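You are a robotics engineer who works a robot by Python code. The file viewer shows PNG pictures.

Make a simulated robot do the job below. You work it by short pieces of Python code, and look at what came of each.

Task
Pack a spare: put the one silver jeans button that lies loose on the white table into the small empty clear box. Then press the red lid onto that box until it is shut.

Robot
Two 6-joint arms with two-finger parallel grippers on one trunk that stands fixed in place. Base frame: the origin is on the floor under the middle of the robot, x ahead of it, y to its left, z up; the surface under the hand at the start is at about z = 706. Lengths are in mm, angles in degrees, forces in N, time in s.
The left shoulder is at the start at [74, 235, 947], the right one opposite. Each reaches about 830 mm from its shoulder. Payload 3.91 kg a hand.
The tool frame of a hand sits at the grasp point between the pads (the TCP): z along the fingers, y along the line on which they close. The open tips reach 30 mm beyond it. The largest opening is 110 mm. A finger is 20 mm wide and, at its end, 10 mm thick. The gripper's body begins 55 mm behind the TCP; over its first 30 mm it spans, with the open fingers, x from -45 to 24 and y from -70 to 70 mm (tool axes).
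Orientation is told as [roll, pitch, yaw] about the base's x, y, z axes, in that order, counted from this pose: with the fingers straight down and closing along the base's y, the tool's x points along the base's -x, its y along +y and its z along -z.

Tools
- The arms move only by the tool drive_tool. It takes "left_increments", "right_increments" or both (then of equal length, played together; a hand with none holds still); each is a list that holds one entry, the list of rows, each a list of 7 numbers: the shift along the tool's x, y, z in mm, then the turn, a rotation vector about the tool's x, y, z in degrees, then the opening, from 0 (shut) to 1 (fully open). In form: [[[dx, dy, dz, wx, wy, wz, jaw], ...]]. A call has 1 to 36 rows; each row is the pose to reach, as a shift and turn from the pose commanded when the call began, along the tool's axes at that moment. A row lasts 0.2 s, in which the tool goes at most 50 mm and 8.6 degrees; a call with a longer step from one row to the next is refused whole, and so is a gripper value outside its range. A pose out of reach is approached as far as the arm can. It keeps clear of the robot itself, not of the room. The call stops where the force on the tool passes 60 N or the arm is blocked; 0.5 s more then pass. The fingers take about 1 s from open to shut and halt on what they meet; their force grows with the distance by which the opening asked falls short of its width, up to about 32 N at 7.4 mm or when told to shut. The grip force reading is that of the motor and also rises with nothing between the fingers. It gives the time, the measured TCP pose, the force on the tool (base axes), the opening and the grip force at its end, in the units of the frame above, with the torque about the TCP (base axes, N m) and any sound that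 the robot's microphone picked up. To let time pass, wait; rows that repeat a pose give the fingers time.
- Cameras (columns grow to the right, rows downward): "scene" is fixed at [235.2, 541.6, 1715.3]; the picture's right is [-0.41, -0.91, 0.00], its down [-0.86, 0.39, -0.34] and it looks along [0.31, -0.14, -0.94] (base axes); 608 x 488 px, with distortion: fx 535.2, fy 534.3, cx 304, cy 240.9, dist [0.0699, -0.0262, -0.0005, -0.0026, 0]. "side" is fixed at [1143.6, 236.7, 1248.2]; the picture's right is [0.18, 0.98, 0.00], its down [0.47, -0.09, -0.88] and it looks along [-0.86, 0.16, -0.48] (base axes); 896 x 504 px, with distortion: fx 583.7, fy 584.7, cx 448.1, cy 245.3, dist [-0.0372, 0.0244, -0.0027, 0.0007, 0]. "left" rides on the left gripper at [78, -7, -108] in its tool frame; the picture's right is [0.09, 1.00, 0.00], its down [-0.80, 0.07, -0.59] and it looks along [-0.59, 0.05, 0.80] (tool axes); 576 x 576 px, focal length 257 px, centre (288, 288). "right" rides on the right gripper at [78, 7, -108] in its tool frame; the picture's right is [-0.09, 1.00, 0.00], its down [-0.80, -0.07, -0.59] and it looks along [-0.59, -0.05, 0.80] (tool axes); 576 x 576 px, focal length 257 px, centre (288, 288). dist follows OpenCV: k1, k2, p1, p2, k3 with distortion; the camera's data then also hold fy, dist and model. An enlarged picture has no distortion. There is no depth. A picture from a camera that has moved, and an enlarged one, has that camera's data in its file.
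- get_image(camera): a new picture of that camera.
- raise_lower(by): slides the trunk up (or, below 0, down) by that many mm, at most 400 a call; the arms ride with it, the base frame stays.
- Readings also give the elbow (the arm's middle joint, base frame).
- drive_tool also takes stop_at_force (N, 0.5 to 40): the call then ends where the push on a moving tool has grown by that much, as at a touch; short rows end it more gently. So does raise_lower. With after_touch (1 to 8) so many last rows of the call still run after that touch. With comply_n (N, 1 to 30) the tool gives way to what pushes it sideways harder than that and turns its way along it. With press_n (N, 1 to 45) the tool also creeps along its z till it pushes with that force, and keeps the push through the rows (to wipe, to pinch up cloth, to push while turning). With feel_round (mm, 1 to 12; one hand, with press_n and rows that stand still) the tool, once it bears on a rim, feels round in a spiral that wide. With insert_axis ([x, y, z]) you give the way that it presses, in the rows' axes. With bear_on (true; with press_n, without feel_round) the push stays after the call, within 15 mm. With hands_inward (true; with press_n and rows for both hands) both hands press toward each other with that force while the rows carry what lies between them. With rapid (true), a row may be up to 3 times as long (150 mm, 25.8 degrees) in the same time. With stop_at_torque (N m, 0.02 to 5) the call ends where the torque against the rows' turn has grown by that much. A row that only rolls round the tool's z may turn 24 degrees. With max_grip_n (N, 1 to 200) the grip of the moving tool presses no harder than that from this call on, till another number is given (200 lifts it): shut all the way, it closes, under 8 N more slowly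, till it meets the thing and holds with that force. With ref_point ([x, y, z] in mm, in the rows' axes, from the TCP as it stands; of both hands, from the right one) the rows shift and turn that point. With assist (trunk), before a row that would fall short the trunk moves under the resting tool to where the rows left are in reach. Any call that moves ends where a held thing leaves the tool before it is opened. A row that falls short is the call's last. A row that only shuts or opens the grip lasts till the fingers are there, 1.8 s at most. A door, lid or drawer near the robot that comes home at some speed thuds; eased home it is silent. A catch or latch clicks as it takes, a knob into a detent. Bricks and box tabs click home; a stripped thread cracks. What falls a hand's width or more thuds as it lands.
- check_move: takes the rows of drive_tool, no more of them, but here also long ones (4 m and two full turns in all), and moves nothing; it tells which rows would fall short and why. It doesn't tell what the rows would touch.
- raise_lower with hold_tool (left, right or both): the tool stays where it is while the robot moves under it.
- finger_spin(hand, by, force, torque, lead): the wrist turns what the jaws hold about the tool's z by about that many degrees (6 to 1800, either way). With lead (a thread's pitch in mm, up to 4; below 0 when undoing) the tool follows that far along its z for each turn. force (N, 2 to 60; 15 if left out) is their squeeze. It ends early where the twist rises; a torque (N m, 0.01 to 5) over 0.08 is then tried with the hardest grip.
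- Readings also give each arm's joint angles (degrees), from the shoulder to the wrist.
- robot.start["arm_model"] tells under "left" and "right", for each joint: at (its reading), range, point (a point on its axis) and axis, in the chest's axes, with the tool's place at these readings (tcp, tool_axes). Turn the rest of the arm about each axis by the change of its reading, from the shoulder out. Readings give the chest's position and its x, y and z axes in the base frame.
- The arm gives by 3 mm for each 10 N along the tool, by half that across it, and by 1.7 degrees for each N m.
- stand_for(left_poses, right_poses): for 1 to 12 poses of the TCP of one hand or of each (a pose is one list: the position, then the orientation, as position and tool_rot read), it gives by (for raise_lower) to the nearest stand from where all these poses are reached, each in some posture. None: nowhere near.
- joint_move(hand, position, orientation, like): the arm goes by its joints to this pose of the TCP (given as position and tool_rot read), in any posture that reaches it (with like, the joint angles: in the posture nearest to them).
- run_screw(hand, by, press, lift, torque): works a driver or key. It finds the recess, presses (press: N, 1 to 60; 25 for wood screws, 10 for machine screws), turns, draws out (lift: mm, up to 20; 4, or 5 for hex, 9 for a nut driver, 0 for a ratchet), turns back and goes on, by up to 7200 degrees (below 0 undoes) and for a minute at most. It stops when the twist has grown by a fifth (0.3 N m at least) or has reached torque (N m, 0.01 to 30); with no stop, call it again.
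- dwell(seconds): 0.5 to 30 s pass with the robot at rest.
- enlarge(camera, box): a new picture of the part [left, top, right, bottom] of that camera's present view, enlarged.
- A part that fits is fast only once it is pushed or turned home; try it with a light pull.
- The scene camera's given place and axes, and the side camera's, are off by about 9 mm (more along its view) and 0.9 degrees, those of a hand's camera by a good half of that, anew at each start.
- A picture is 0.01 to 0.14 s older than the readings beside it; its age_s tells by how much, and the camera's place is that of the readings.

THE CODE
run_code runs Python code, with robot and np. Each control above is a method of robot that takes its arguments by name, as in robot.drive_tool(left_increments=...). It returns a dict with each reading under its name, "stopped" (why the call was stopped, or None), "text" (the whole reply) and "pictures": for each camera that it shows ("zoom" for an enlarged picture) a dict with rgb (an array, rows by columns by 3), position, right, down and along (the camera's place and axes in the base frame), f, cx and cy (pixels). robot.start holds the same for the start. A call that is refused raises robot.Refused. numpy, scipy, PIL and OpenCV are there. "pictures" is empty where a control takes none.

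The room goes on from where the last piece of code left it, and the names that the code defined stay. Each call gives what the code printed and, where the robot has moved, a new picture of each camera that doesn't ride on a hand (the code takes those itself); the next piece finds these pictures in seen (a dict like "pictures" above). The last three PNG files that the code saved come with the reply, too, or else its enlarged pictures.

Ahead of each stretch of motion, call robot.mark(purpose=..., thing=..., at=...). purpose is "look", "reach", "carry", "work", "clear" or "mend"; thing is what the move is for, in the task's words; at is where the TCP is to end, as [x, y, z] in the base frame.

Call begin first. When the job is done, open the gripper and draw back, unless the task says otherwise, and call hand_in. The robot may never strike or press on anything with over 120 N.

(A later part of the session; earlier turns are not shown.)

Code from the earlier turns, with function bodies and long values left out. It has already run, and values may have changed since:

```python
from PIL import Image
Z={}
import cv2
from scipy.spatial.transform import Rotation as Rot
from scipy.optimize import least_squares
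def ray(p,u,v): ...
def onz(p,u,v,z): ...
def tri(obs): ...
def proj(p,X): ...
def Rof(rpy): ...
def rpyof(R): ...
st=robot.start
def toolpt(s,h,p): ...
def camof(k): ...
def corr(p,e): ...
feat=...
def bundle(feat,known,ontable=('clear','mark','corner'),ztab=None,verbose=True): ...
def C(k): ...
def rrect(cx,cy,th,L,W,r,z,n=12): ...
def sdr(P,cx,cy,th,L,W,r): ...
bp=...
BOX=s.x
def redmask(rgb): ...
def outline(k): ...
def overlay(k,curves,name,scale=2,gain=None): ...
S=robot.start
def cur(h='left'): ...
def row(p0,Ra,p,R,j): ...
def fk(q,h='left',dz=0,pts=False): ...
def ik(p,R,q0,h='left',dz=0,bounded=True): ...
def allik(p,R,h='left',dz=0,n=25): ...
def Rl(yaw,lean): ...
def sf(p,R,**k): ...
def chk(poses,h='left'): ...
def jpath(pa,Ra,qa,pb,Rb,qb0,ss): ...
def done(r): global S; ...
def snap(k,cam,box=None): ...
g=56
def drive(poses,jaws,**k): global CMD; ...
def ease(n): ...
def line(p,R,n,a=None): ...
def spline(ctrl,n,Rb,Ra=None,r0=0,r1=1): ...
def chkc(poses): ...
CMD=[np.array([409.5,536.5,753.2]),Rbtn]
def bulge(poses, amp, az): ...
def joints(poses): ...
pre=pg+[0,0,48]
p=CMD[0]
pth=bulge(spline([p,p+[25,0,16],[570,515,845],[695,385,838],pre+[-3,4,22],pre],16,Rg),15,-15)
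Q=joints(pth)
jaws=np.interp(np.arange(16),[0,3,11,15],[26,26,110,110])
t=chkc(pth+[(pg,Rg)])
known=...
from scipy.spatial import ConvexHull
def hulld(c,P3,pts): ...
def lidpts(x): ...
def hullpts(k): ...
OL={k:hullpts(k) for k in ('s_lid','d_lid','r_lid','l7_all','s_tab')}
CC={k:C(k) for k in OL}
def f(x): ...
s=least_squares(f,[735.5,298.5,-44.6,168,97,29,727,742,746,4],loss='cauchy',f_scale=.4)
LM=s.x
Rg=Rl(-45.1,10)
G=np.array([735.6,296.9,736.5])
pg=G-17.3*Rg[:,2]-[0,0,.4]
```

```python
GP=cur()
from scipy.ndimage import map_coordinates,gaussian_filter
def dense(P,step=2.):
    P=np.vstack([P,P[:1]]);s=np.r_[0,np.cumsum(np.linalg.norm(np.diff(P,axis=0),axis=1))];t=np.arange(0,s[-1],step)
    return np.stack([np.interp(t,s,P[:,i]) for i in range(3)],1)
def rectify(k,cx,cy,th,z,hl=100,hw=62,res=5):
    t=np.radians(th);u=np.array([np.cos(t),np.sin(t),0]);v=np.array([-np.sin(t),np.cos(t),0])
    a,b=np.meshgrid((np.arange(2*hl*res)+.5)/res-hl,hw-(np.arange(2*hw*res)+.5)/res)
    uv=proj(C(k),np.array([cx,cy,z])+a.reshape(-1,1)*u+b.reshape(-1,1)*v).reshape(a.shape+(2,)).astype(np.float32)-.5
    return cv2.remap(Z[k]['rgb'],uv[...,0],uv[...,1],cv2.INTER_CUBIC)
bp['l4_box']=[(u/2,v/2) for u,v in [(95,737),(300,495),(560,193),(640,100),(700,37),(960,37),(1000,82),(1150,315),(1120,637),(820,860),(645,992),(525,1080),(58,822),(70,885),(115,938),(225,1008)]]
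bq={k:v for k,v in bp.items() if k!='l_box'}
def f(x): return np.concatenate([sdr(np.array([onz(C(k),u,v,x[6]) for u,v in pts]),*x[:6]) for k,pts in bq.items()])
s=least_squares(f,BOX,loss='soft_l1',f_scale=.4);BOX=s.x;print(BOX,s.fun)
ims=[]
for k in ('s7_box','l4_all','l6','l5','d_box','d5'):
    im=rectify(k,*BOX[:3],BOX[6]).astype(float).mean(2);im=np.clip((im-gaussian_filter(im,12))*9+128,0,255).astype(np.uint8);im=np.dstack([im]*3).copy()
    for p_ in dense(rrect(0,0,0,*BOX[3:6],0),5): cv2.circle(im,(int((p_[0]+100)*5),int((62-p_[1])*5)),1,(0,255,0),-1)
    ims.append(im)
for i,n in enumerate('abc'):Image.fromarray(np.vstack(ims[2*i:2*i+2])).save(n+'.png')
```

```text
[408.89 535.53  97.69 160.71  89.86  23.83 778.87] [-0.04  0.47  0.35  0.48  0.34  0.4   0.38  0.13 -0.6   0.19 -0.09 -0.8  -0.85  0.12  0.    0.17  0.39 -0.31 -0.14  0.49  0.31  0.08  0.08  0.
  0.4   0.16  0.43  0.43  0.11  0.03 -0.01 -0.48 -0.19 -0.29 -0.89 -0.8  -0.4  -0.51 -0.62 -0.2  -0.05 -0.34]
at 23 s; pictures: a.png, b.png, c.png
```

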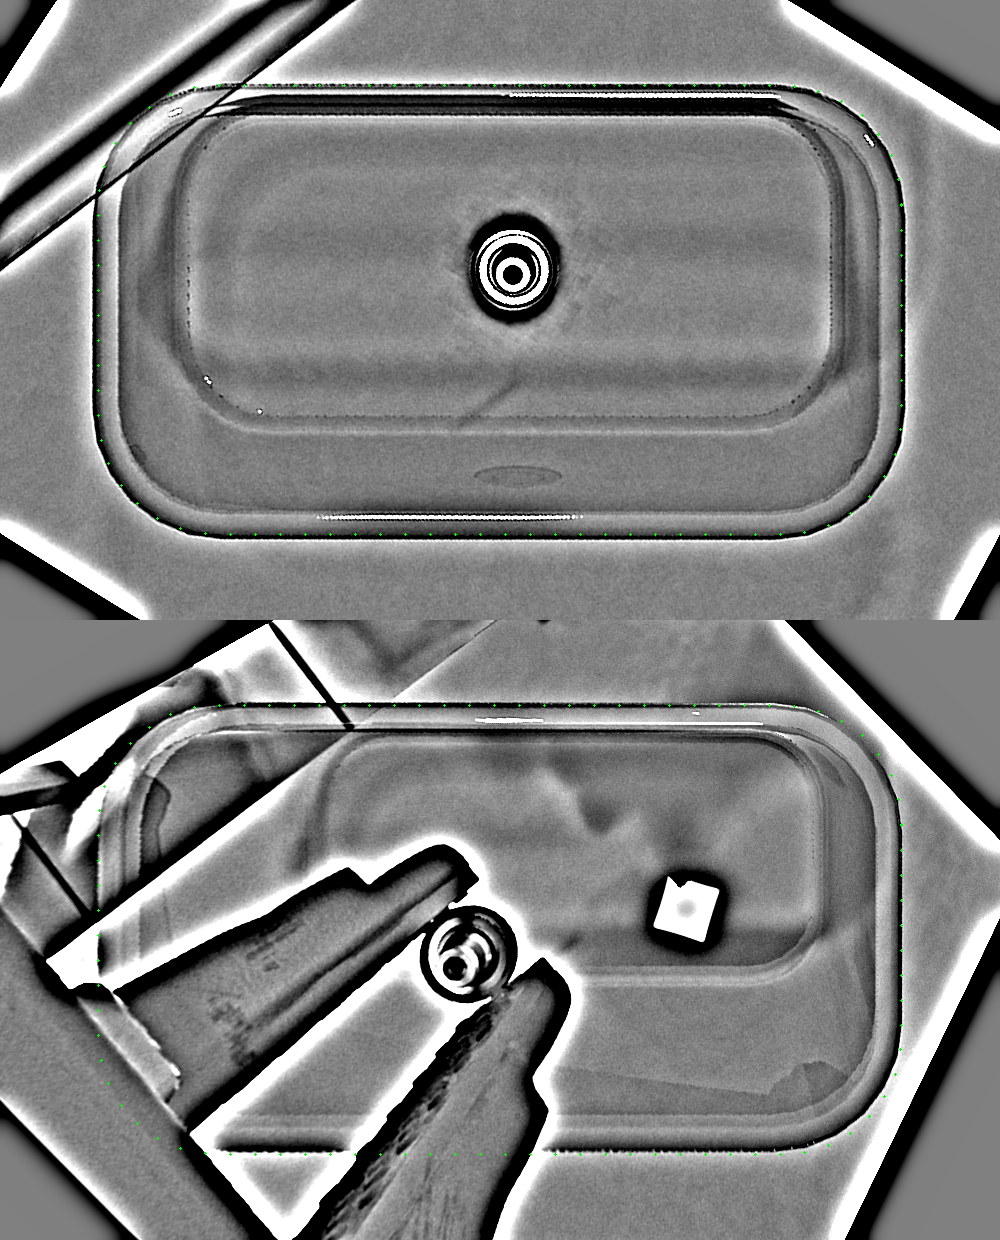

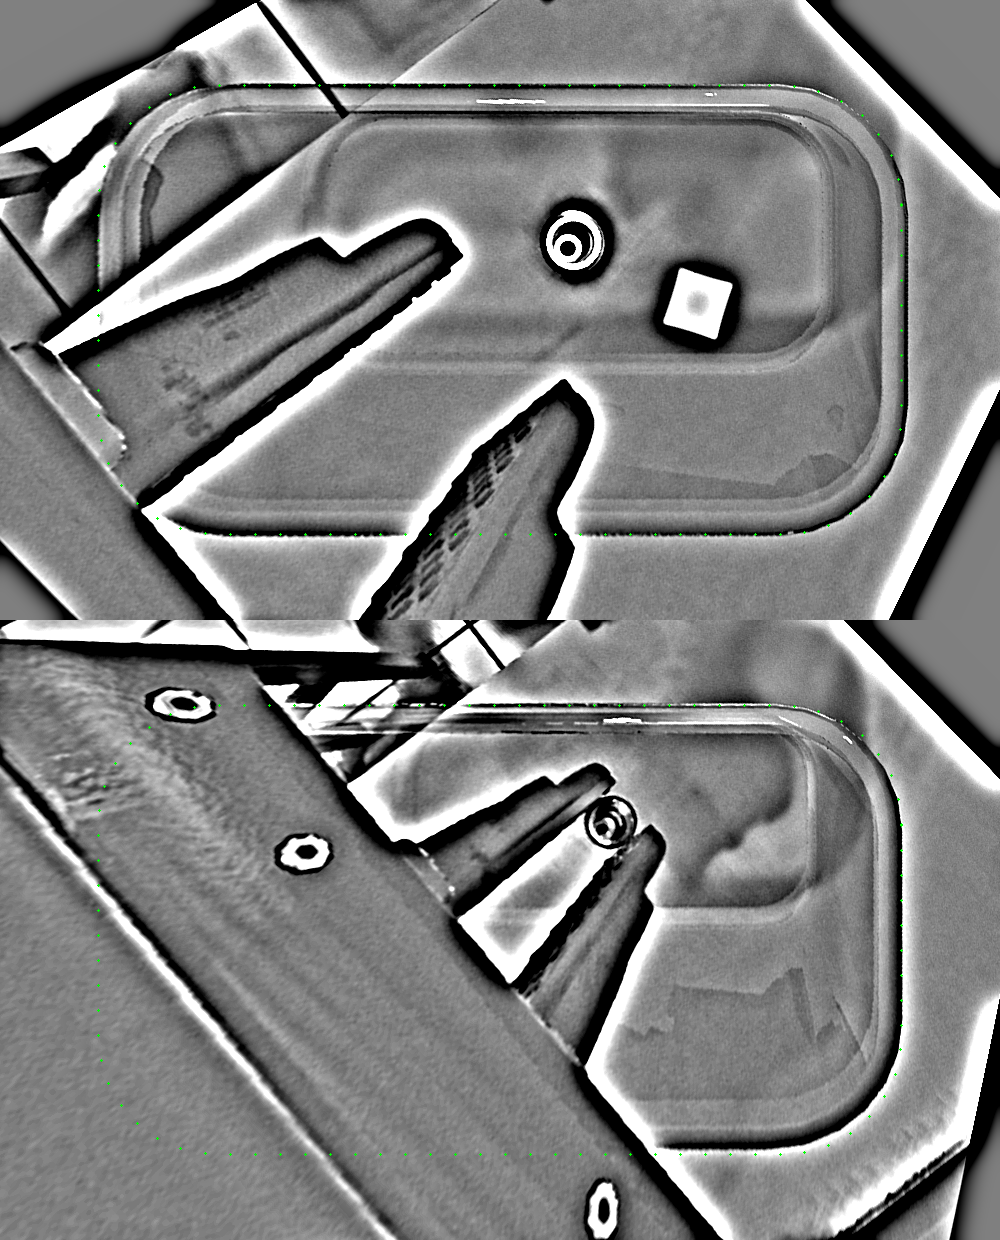

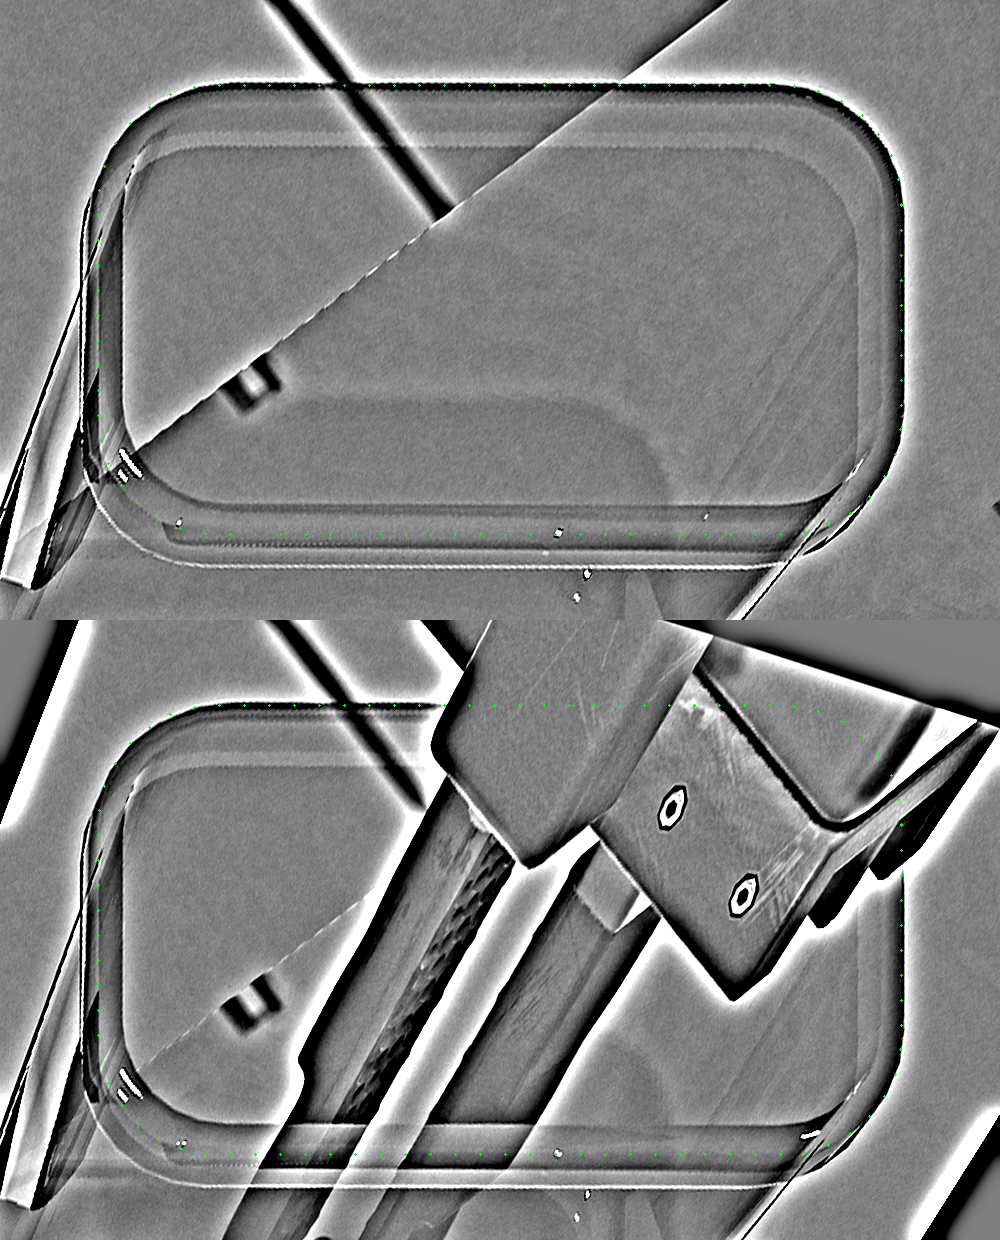

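```python
Z['s0']=st['pictures']['scene'];Z['d0']=st['pictures']['side']
mp={'s0':[(207,218),(216,199),(226,185),(238,180),(270,193),(300,208),(308,219),(298,242),(287,259),(275,264),(245,249),(213,231)],
'd0':[(487,358),(500,342),(520,326),(538,323),(590,344),(635,367),(647,384)],'right0':[(498,160),(505,146),(565,108),(533,240),(544,248),(575,237)]}
s=least_squares(lambda x:np.concatenate([sdr(np.array([onz(C(k),u,v,x[6]) for u,v in pts]),*x[:6]) for k,pts in mp.items()]),[635,481,40,180,120,25,770]);MID=s.x;print('mid',MID,np.abs(s.fun).max())
Lc=np.array([735.8,297.9,719.8]);Lth=-44.95
Lt=GP[1].T@(Lc-GP[0]);LR=GP[1].T@Rot.from_euler('z',Lth,degrees=True).as_matrix();print(Lt)
def toolfor(c,th):
    R=Rot.from_euler('z',th,degrees=True).as_matrix()@LR.T;return np.array(c)-R@Lt,R
tabs=np.array([[sx*86,sy*25,0] for sx,sy in ((1,1),(1,-1),(-1,-1),(-1,1))])
LOC=[rrect(0,0,0,168,96.5,28,9),rrect(0,0,0,168,96.5,28,24.5),tabs]
def lidworld(pose,P): return (P@LR.T+Lt)@pose[1].T+pose[0]
ph,Rb=toolfor([409,535.6,788],-82.3);print(ph,rpyof(Rb))
p=CMD[0]
allp=np.vstack([dense(rrect(0,0,0,168,96.5,28,2),8),tabs])
def clear(pose):
    P=lidworld(pose,allp);out=[]
    for B_ in (MID,BOX):
        out.append(np.hypot(np.maximum(sdr(P,*B_[:6]),0),np.maximum(P[:,2]-B_[6],0)).min())
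    return np.array(out)
pth=spline([p,p+[0,0,55],[715,345,852],[620,480,858],[490,548,858],ph+[6,1,32],ph],20,Rb,r0=.12,r1=.92)
pth=bulge(pth,16,-10)
Q=joints(pth)
for ps,q in zip(pth,Q):print(ps[0],rpyof(ps[1]),clear(ps),q)
print(chkc(pth+[(ph-[0,0,35],Rb)]))
```

```text
mid [  634.     479.7     38.9    183.04   121.37 -1140.49   770.42] 13.240239832432735
[ 3.25  0.37 33.44]
[408.52 538.1  821.5 ] [ -0.4   -9.9  -82.25]
[733.46 299.06 756.8 ] [  0.  -10.  -45.1] [ 56.76 237.62] [  69.03   22.53    0.     39.55 -154.31  102.81  135.33    0.  ]
[733.25 299.58 767.26] [  0.04 -10.06 -45.11] [ 56.25 237.19] [  69.79   22.85    0.     39.86 -154.14  103.84  135.51    0.  ]
[732.24 301.95 783.58] [  0.22 -10.3  -45.14] [ 53.91 235.23] [  70.74   23.54    0.     40.76 -153.69  105.47  135.76    0.  ]
[729.1  308.91 803.97] [  0.73 -11.02 -45.23] [ 46.92 229.39] [  71.24   24.89    0.     43.13 -152.6   107.63  136.07    0.  ]
[721.66 324.02 824.06] [  1.94 -12.54 -47.17] [ 36.32 216.65] [  70.46   27.37    0.     47.58 -150.06  109.98  134.75    0.  ]
[709.03 347.11 838.55] [  3.97 -14.66 -50.42] [ 27.88 198.18] [  68.     31.05    0.     53.81 -145.8   111.71  132.51    0.  ]
[692.3  374.35 847.36] [  6.52 -16.76 -54.14] [ 30.98 176.73] [  64.54   35.57    0.     60.18 -140.26  112.35  130.16    0.  ]
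[672.35 403.2  852.53] [  9.17 -18.36 -58.16] [ 33.02 153.17] [  60.68   40.7     0.     65.71 -133.92  112.01  127.61    0.  ]
[649.49 432.14 855.34] [ 11.51 -19.19 -62.22] [ 33.93 129.76] [  56.66   46.22    0.     70.13 -127.21  111.08  124.76    0.  ]
[623.82 459.76 856.71] [ 13.1  -19.16 -66.11] [ 35.05 107.77] [  52.58   51.91    0.     73.52 -120.48  110.06  121.63    0.  ]
[595.36 484.51 857.41] [ 13.65 -18.39 -69.63] [40.7 86.9] [  48.46   57.6     0.     76.24 -113.93  109.39  118.45    0.  ]
[564.74 505.22 857.72] [ 13.07 -17.07 -72.75] [47.21 63.85] [  44.25   63.15    0.     78.63 -107.65  109.19  115.44    0.  ]
[533.13 521.25 857.62] [ 11.47 -15.48 -75.48] [52.87 43.13] [  39.89   68.48    0.     80.91 -101.67  109.31  112.76    0.  ]
[501.81 532.2  857.11] [  9.15 -13.86 -77.89] [62.97 35.25] [ 35.25  73.63   0.    83.33 -95.93 109.34 110.54   0.  ]
[472.25 538.03 856.05] [  6.46 -12.42 -80.03] [60.97 37.28] [ 30.26  78.65   0.    85.99 -90.35 108.83 108.82   0.  ]
[446.16 539.99 852.91] [  3.79 -11.27 -81.9 ] [58.72 36.85] [ 24.74  83.53   0.    88.74 -85.1  107.19 107.29   0.  ]
[425.67 539.71 845.64] [  1.53 -10.5  -82.59] [56.21 31.92] [ 18.55  88.18   0.    91.36 -80.5  103.77 106.48   0.  ]
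[413.64 538.77 834.56] [  0.18 -10.08 -82.35] [51.87 22.38] [ 13.06  91.44   0.    93.28 -77.6   99.7  106.2    0.  ]
[409.35 538.23 825.06] [ -0.31  -9.93 -82.27] [49.41 13.89] [ 10.32  92.4    0.    94.17 -76.88  97.46 105.96   0.  ]
[408.52 538.1  821.5 ] [ -0.4   -9.9  -82.25] [48.5  10.84] [  9.62  92.45   0.    94.39 -76.89  96.87 105.9    0.  ]
every row is in reach
at 23 s; pictures: scene, side
```

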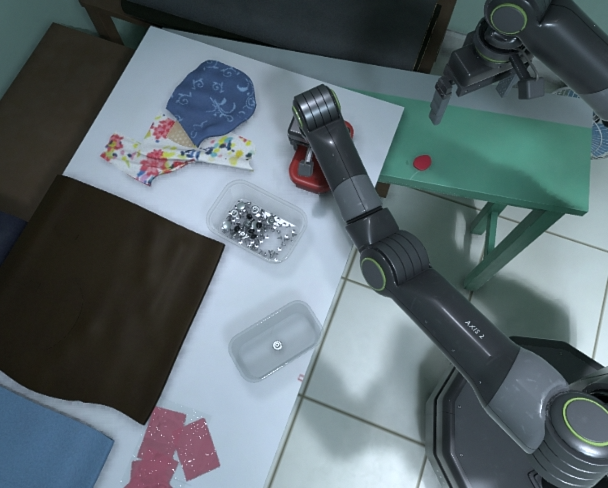

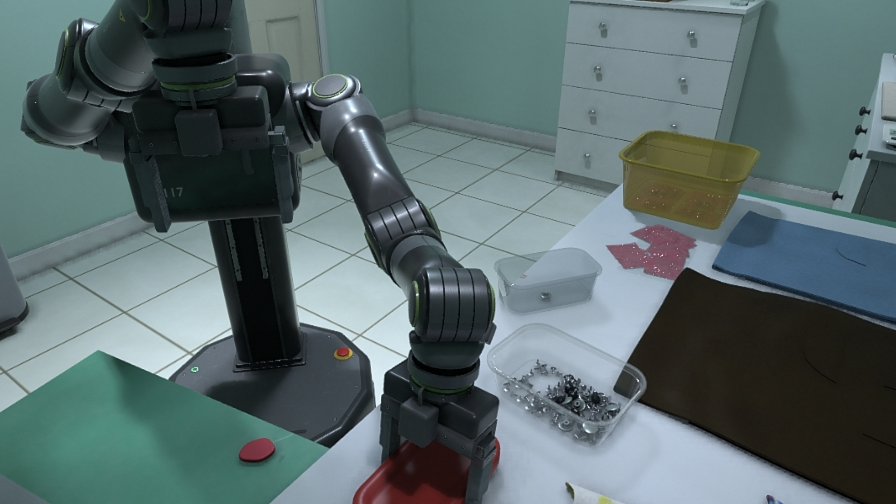

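```python
robot.mark(purpose='carry',thing='red lid',at=[408.5,538.1,797])
drive(pth,0)
def look(tag):
    snap('l'+tag,'left',[130,0,480,350]);snap('d'+tag,'side',[480,225,620,320]);snap('s'+tag,'scene',[215,285,335,395])
    cv=[lidworld(cur(),P) for P in LOC]+[rrect(*BOX)]
    overlay('l'+tag,cv,'a.png',1.5);overlay('d'+tag,cv,'b.png',1.5);overlay('s'+tag,cv,'c.png',1.5)
look('10')
```

```text
time_s: 27.6
left_position: [408.5, 538.0, 822.7]
left_tool_rot: [-0.6, -9.9, -81.9]
left_force: [-0.2, 0.0, -1.1]
left_ft_torque: [0.01, -0.04, 0.0]
left_opening: 97.1
left_finger_force: 32.0
left_joint angles: [10.2, 91.9, 0.0, 94.6, -77.5, 97.3, 106.5]
left_elbow: [114.6, 581.6, 962.9]
left joints allow a turn about the tool's z of: [270.0, -60.0]
chest position: [2.8, 3.1, 946.5]
at 28 s; pictures: scene, side, a.png, b.png, c.png
```

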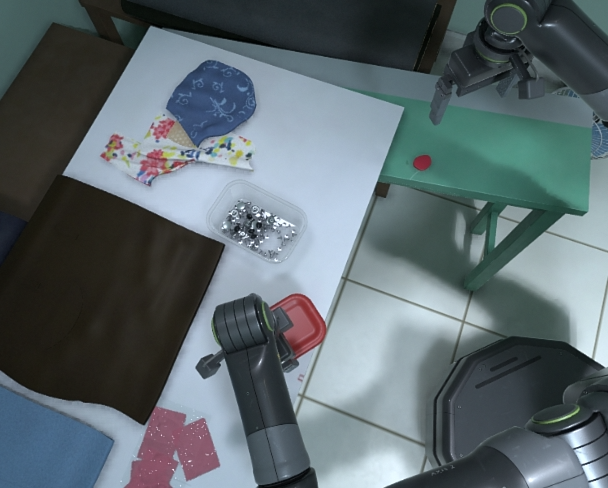

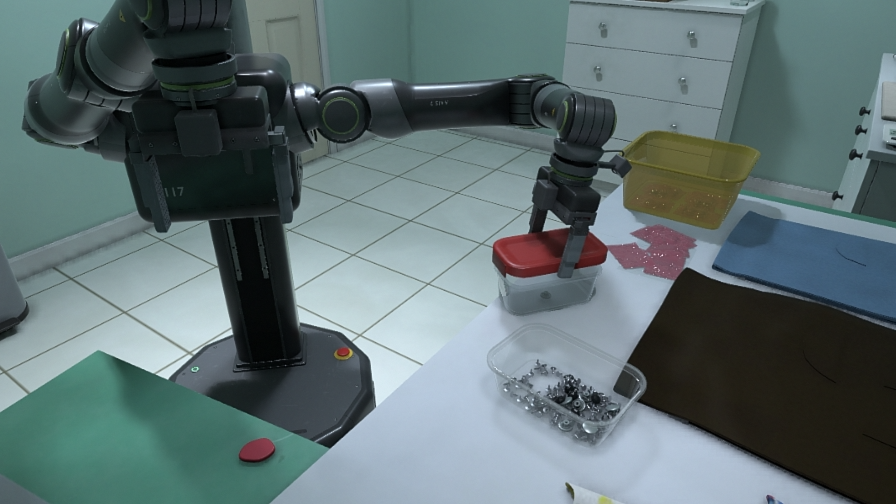

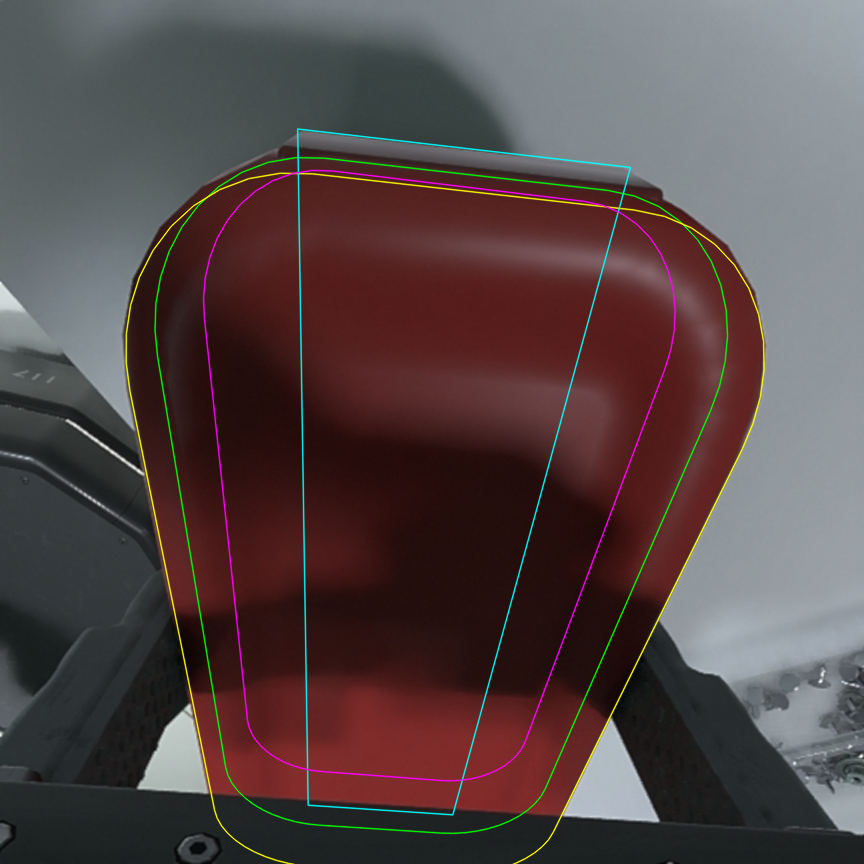

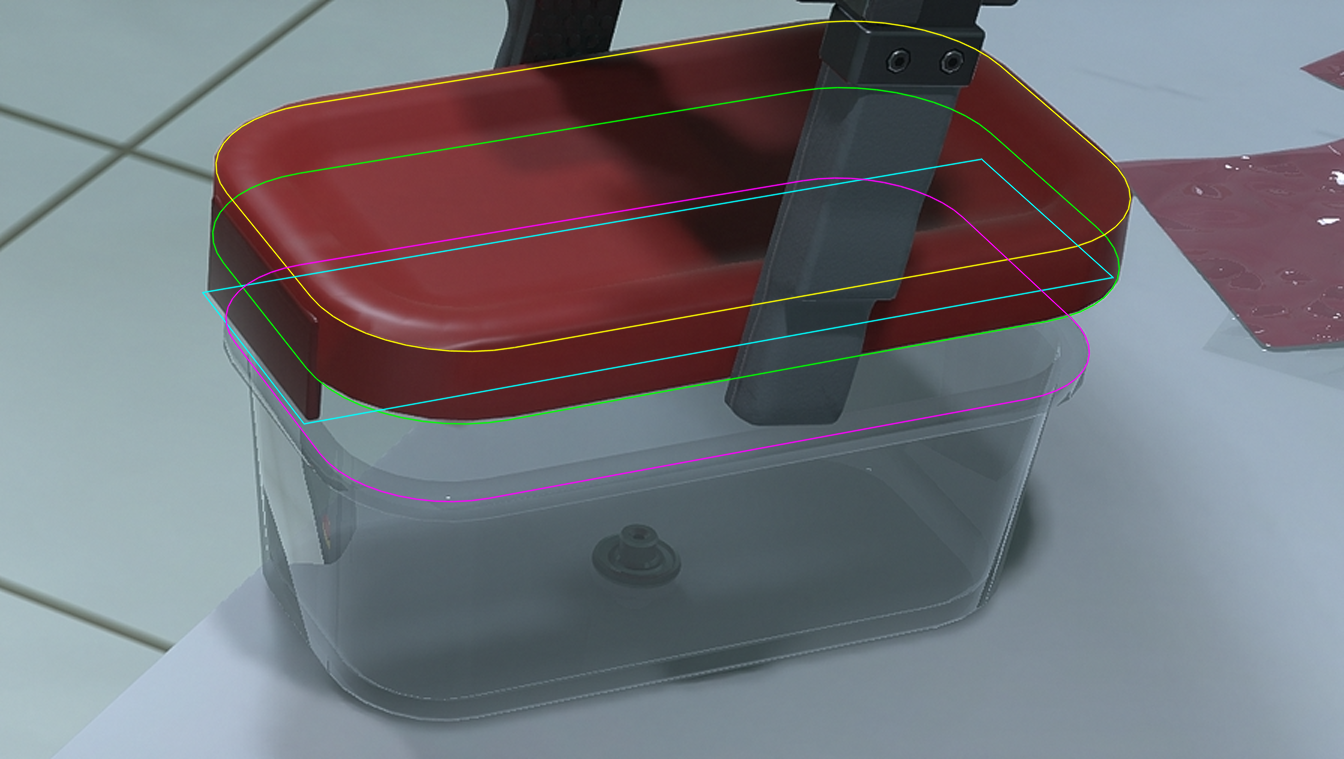

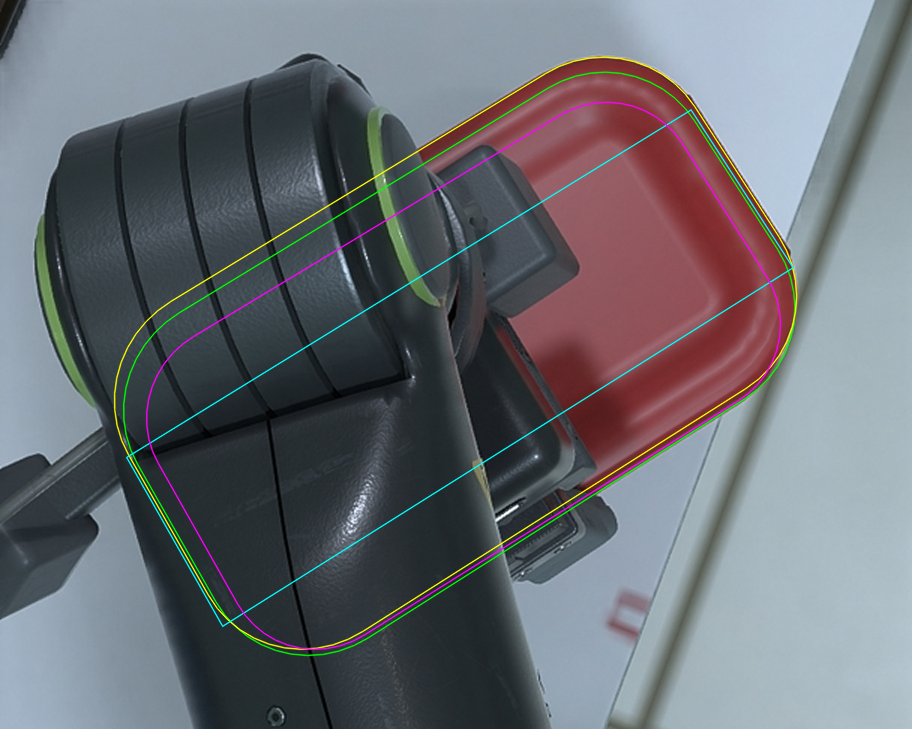

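```python
def lidstate():
    c=cur();o=lidworld(c,np.zeros((1,3)))[0];print('lid origin',o,'rpy',Rot.from_matrix(c[1]@LR).as_euler('xyz',degrees=True))
lidstate()
Rb2=Rof([-0.25,-9.9,-82.5]);p=CMD[0].copy()
ds=[3,7,10,13,15.5,17.5,19.5,21,22.5,24,25.5,27,28.5,30,31.5,33,34.5,36]
drive([(p-[0,0,d],Rb2) for d in ds],0,stop_at_force=4)
if S['stopped']: CMD=[np.array([p[0],p[1],cur()[0][2]]),Rb2]
lidstate();look('11')
```

```text
lid origin [408.88 535.48 789.2 ] rpy [ -0.2   -0.   -81.98]
time_s: 31.1
left_position: [409.3, 538.1, 795.7]
left_tool_rot: [-0.4, -10.1, -82.6]
left_force: [0.6, 0.5, 2.2]
left_ft_torque: [0.07, 0.07, 0.0]
left_opening: 97.1
left_finger_force: 32.1
left_joint angles: [7.6, 89.7, 0.0, 95.2, -79.8, 94.8, 105.5]
left_elbow: [116.8, 584.2, 950.3]
left joints allow a turn about the tool's z of: [270.0, -60.0]
chest position: [2.7, 2.9, 946.4]
stopped in row 15 (left hand): the force on the tool changed by as much as was asked; the commanded pose now lies on the row's line, as far along as the tool got
lid origin [409.78 535.48 762.21] rpy [  0.    -0.2  -82.65]
at 31 s; pictures: scene, side, a.png, b.png, c.png
```

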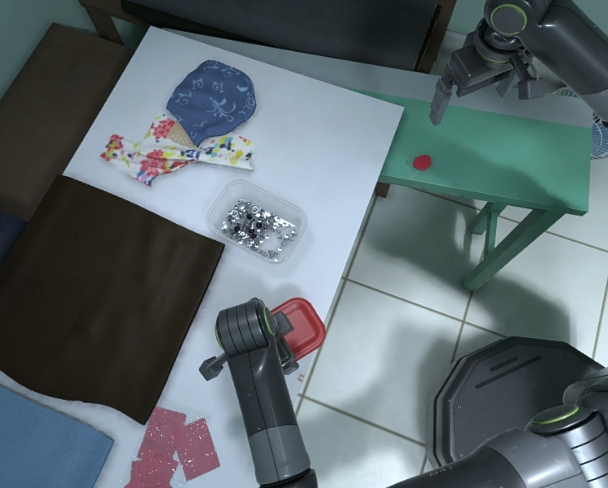

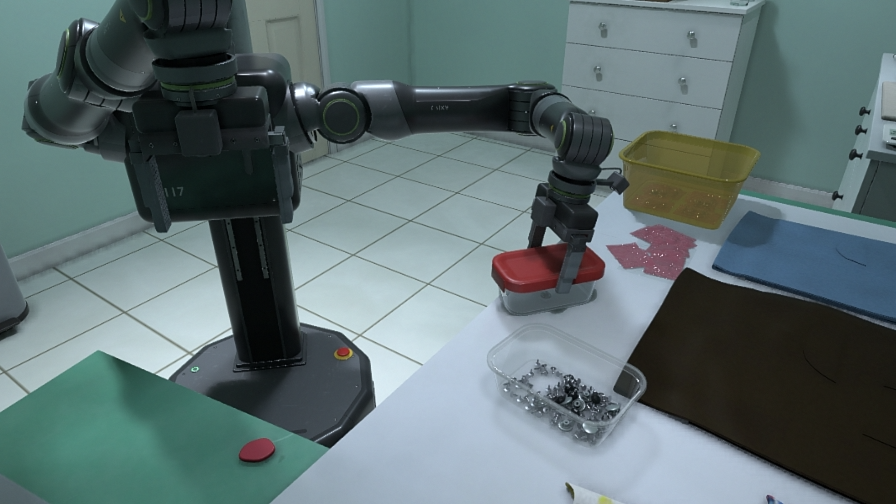

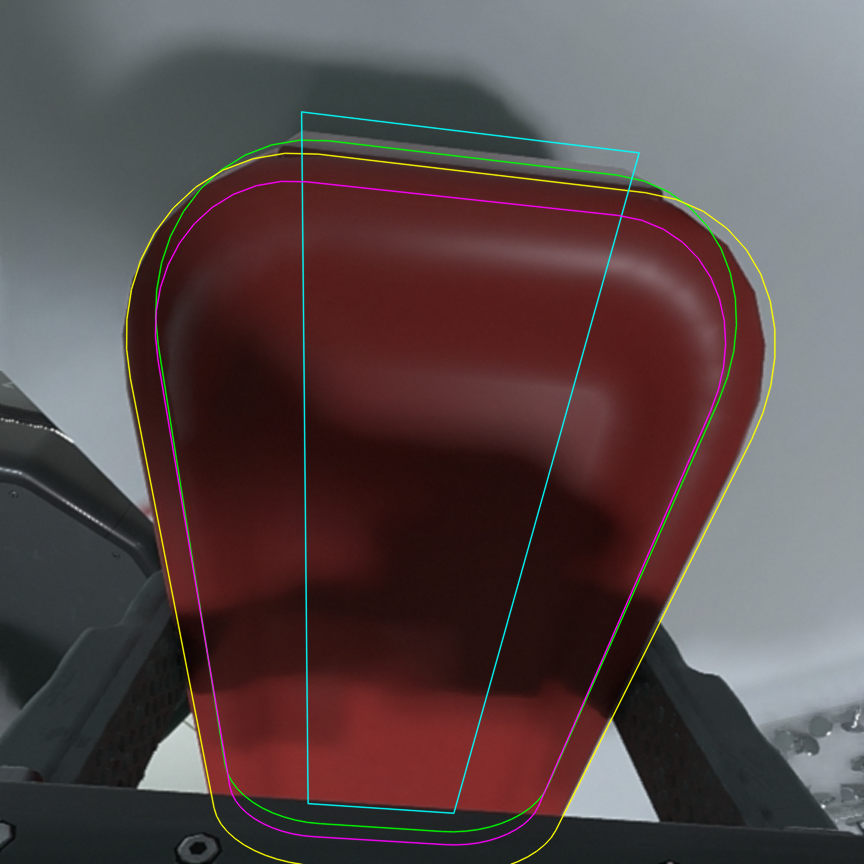

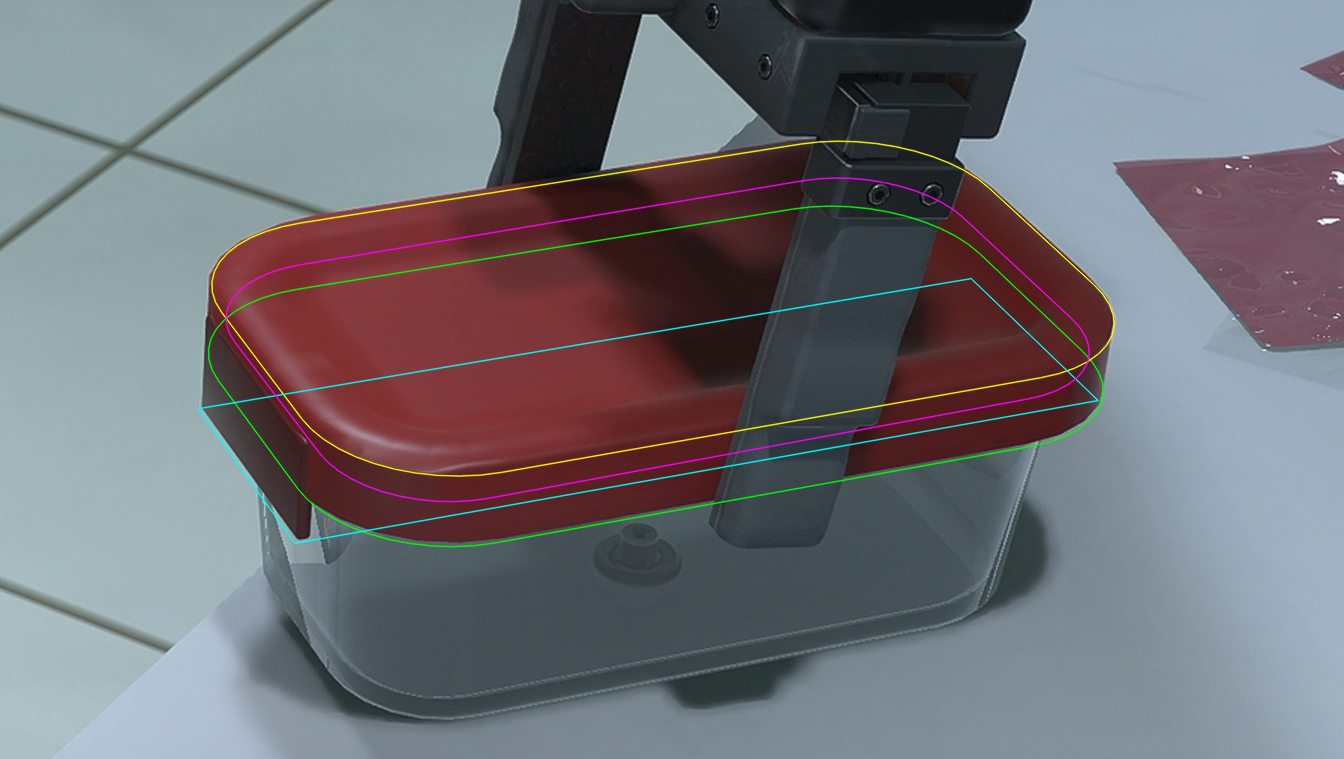

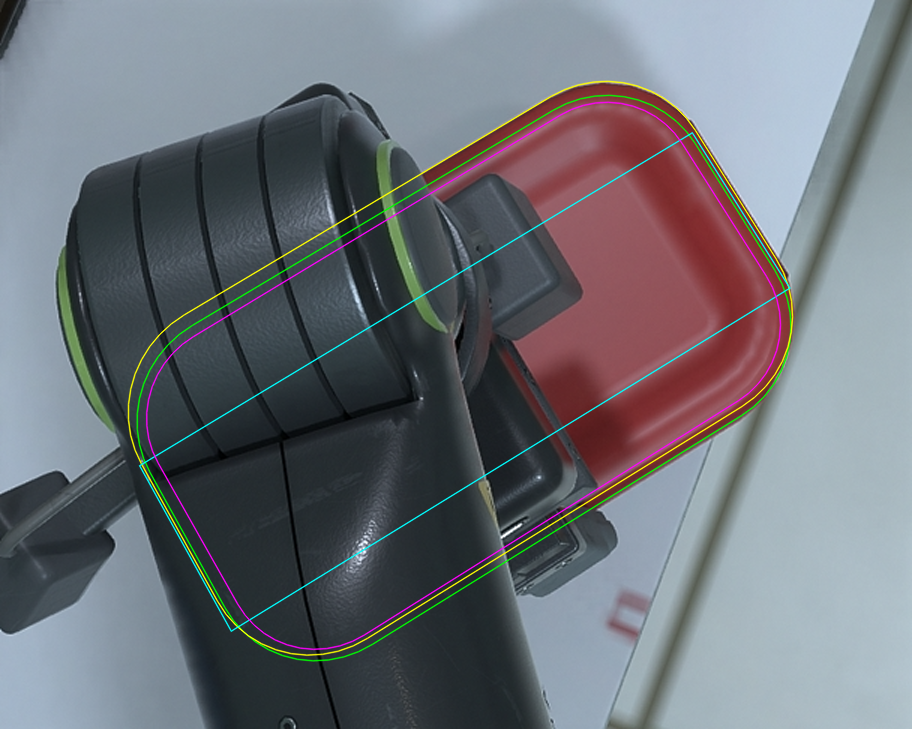

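```python
robot.mark(purpose='work',thing='red lid',at=[408.5,538.1,790])
p=CMD[0].copy()
drive([(p-[0,0,d],Rb2) for d in np.linspace(1.2,12,10)],0,stop_at_force=30)
if S['stopped']: CMD=[np.array([p[0],p[1],cur()[0][2]]),Rb2]
lidstate();look('12')
```

```text
time_s: 33.5
left_position: [408.7, 537.2, 793.8]
left_tool_rot: [-0.5, -9.9, -82.6]
left_force: [1.6, 0.0, 25.8]
left_ft_torque: [-0.05, 0.21, 0.01]
left_opening: 97.1
left_finger_force: 32.2
left_joint angles: [8.2, 88.5, 0.0, 94.6, -81.0, 95.7, 105.2]
left_elbow: [115.3, 582.4, 941.0]
left joints allow a turn about the tool's z of: [270.0, -60.0]
chest position: [1.2, 0.7, 947.1]
heard: snap
lid origin [409.11 534.69 760.3 ] rpy [ -0.1   -0.   -82.67]
at 33 s; pictures: scene, side, a.png, b.png, c.png
```

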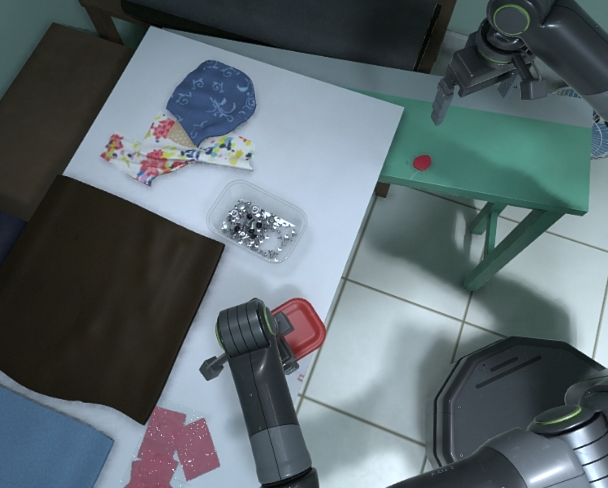

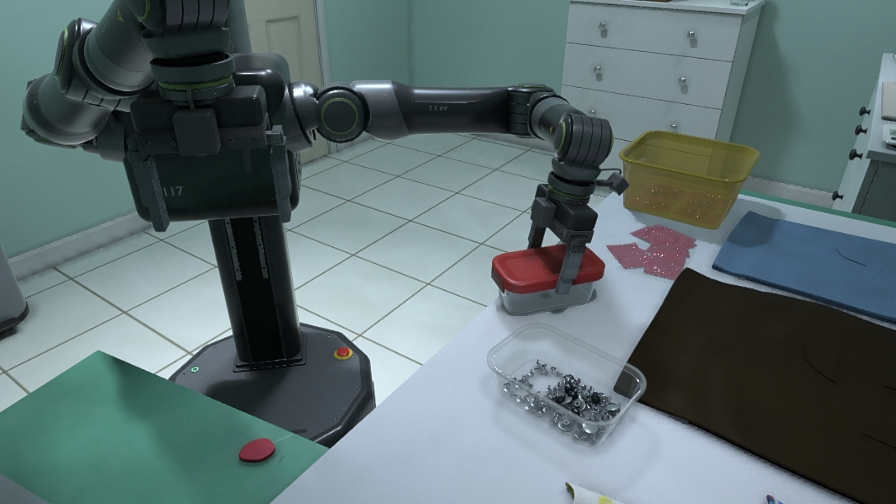

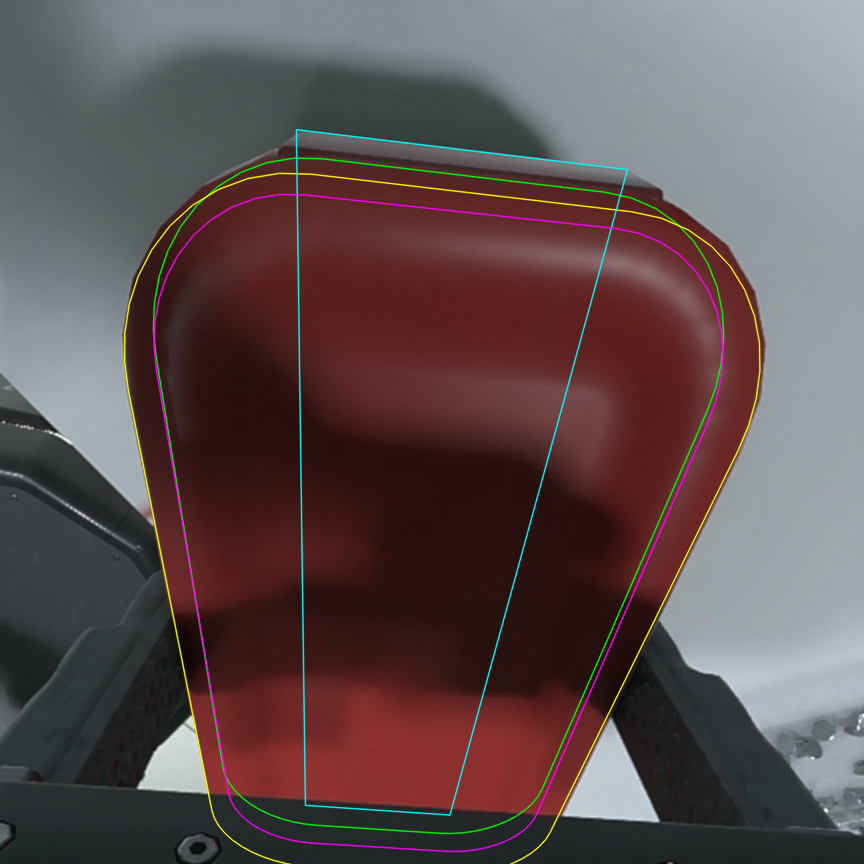

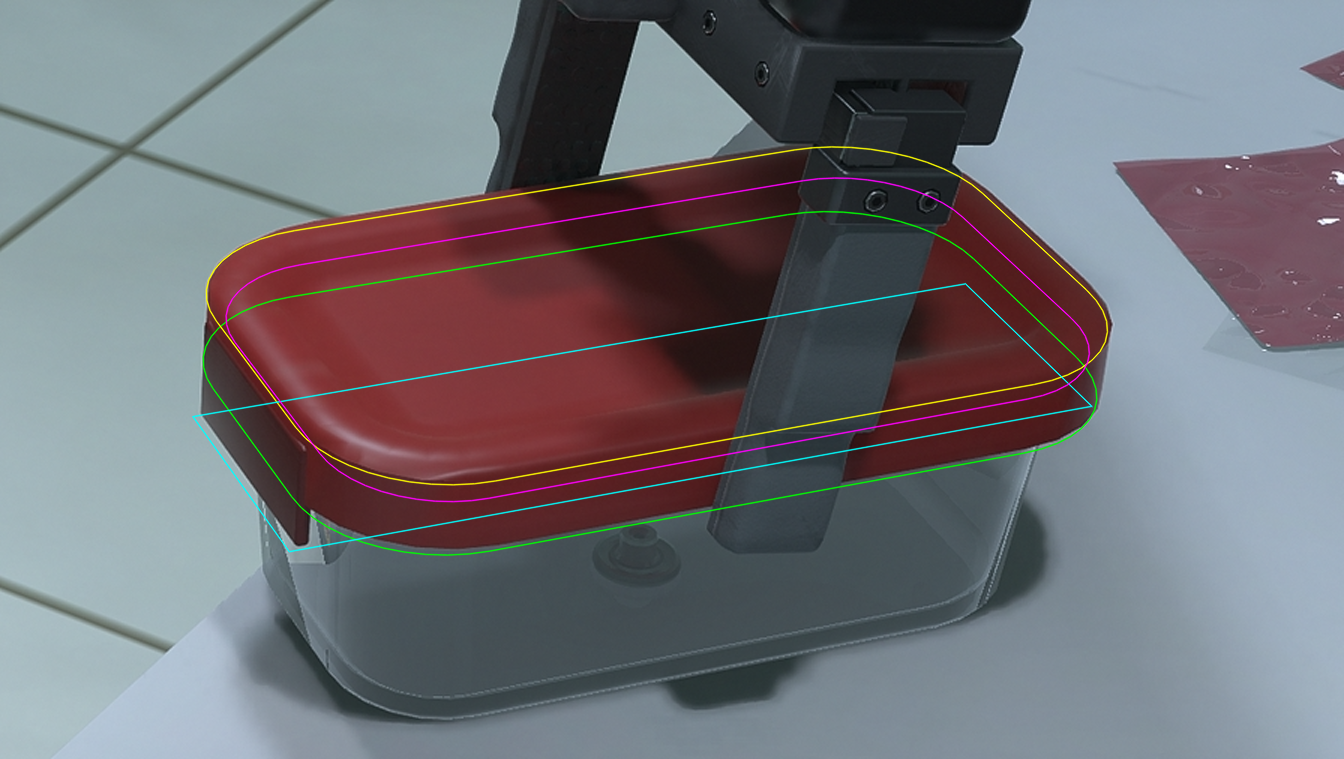

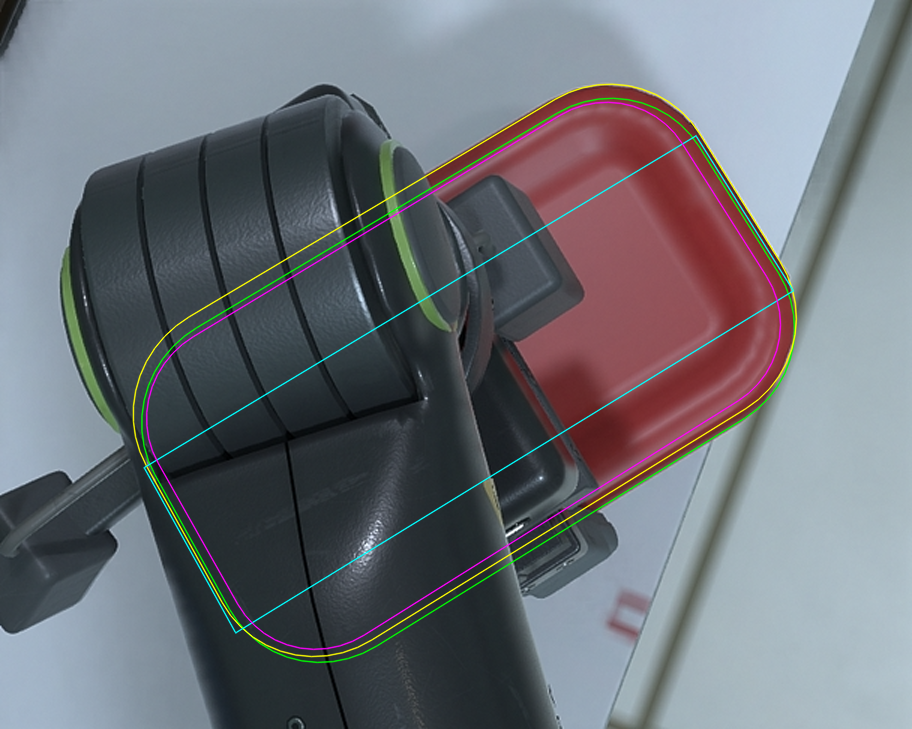

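```python
p=CMD[0].copy()
drive([(p-[0,0,d],Rb2) for d in (1.2,2.4,3.6)],0)
lidstate()
```

```text
time_s: 34.2
left_position: [408.7, 537.2, 793.8]
left_tool_rot: [-0.3, -9.9, -82.7]
left_force: [1.0, -0.7, 33.3]
left_ft_torque: [-0.12, 0.2, 0.0]
left_opening: 97.1
left_finger_force: 31.8
left_joint angles: [8.2, 88.4, 0.0, 94.5, -81.1, 95.8, 105.1]
left_elbow: [117.2, 584.7, 941.0]
left joints allow a turn about the tool's z of: [270.0, -60.0]
chest position: [0.3, -0.1, 947.3]
lid origin [409.22 534.7  760.3 ] rpy [  0.1    0.   -82.73]
at 34 s; pictures: scene, side
```

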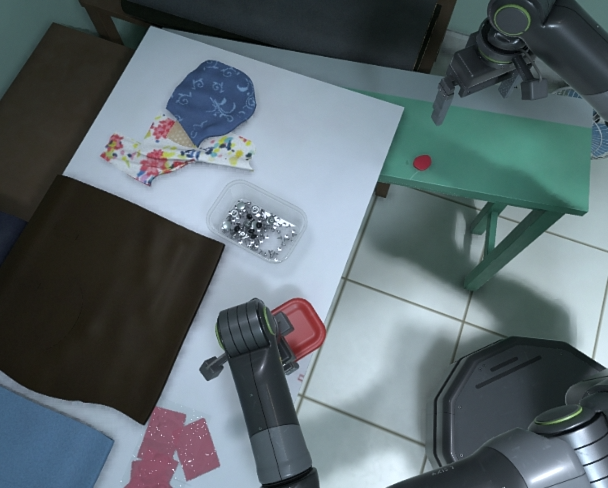

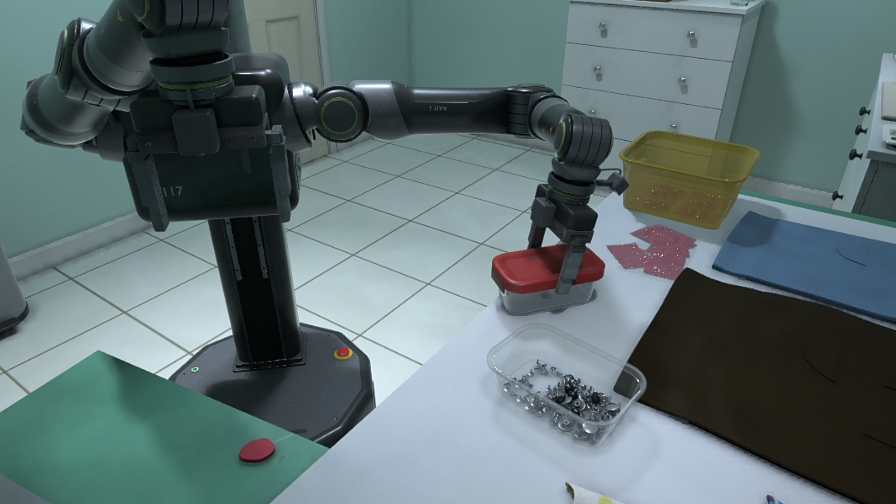

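```python
robot.mark(purpose='work',thing='red lid',at=[408.5,538.1,800])
drive(line([p[0],p[1],800],Rb2,6),0)
lidstate()
snap('d13','side',[480,225,620,320])
Image.fromarray(np.vstack([Z['d12']['rgb'],Z['d13']['rgb']])).save('a.png')
```

```text
time_s: 35.7
left_position: [408.9, 538.0, 800.3]
left_tool_rot: [-0.4, -10.0, -82.6]
left_force: [0.6, 0.8, -1.4]
left_ft_torque: [-0.01, 0.01, -0.01]
left_opening: 97.1
left_finger_force: 32.1
left_joint angles: [8.2, 89.8, 0.0, 95.2, -79.7, 95.5, 105.8]
left_elbow: [118.9, 585.6, 949.9]
left joints allow a turn about the tool's z of: [270.0, -60.0]
chest position: [3.5, 3.5, 947.7]
lid origin [409.37 535.44 766.8 ] rpy [  0.    -0.1  -82.65]
at 36 s; pictures: scene, side, a.png
```

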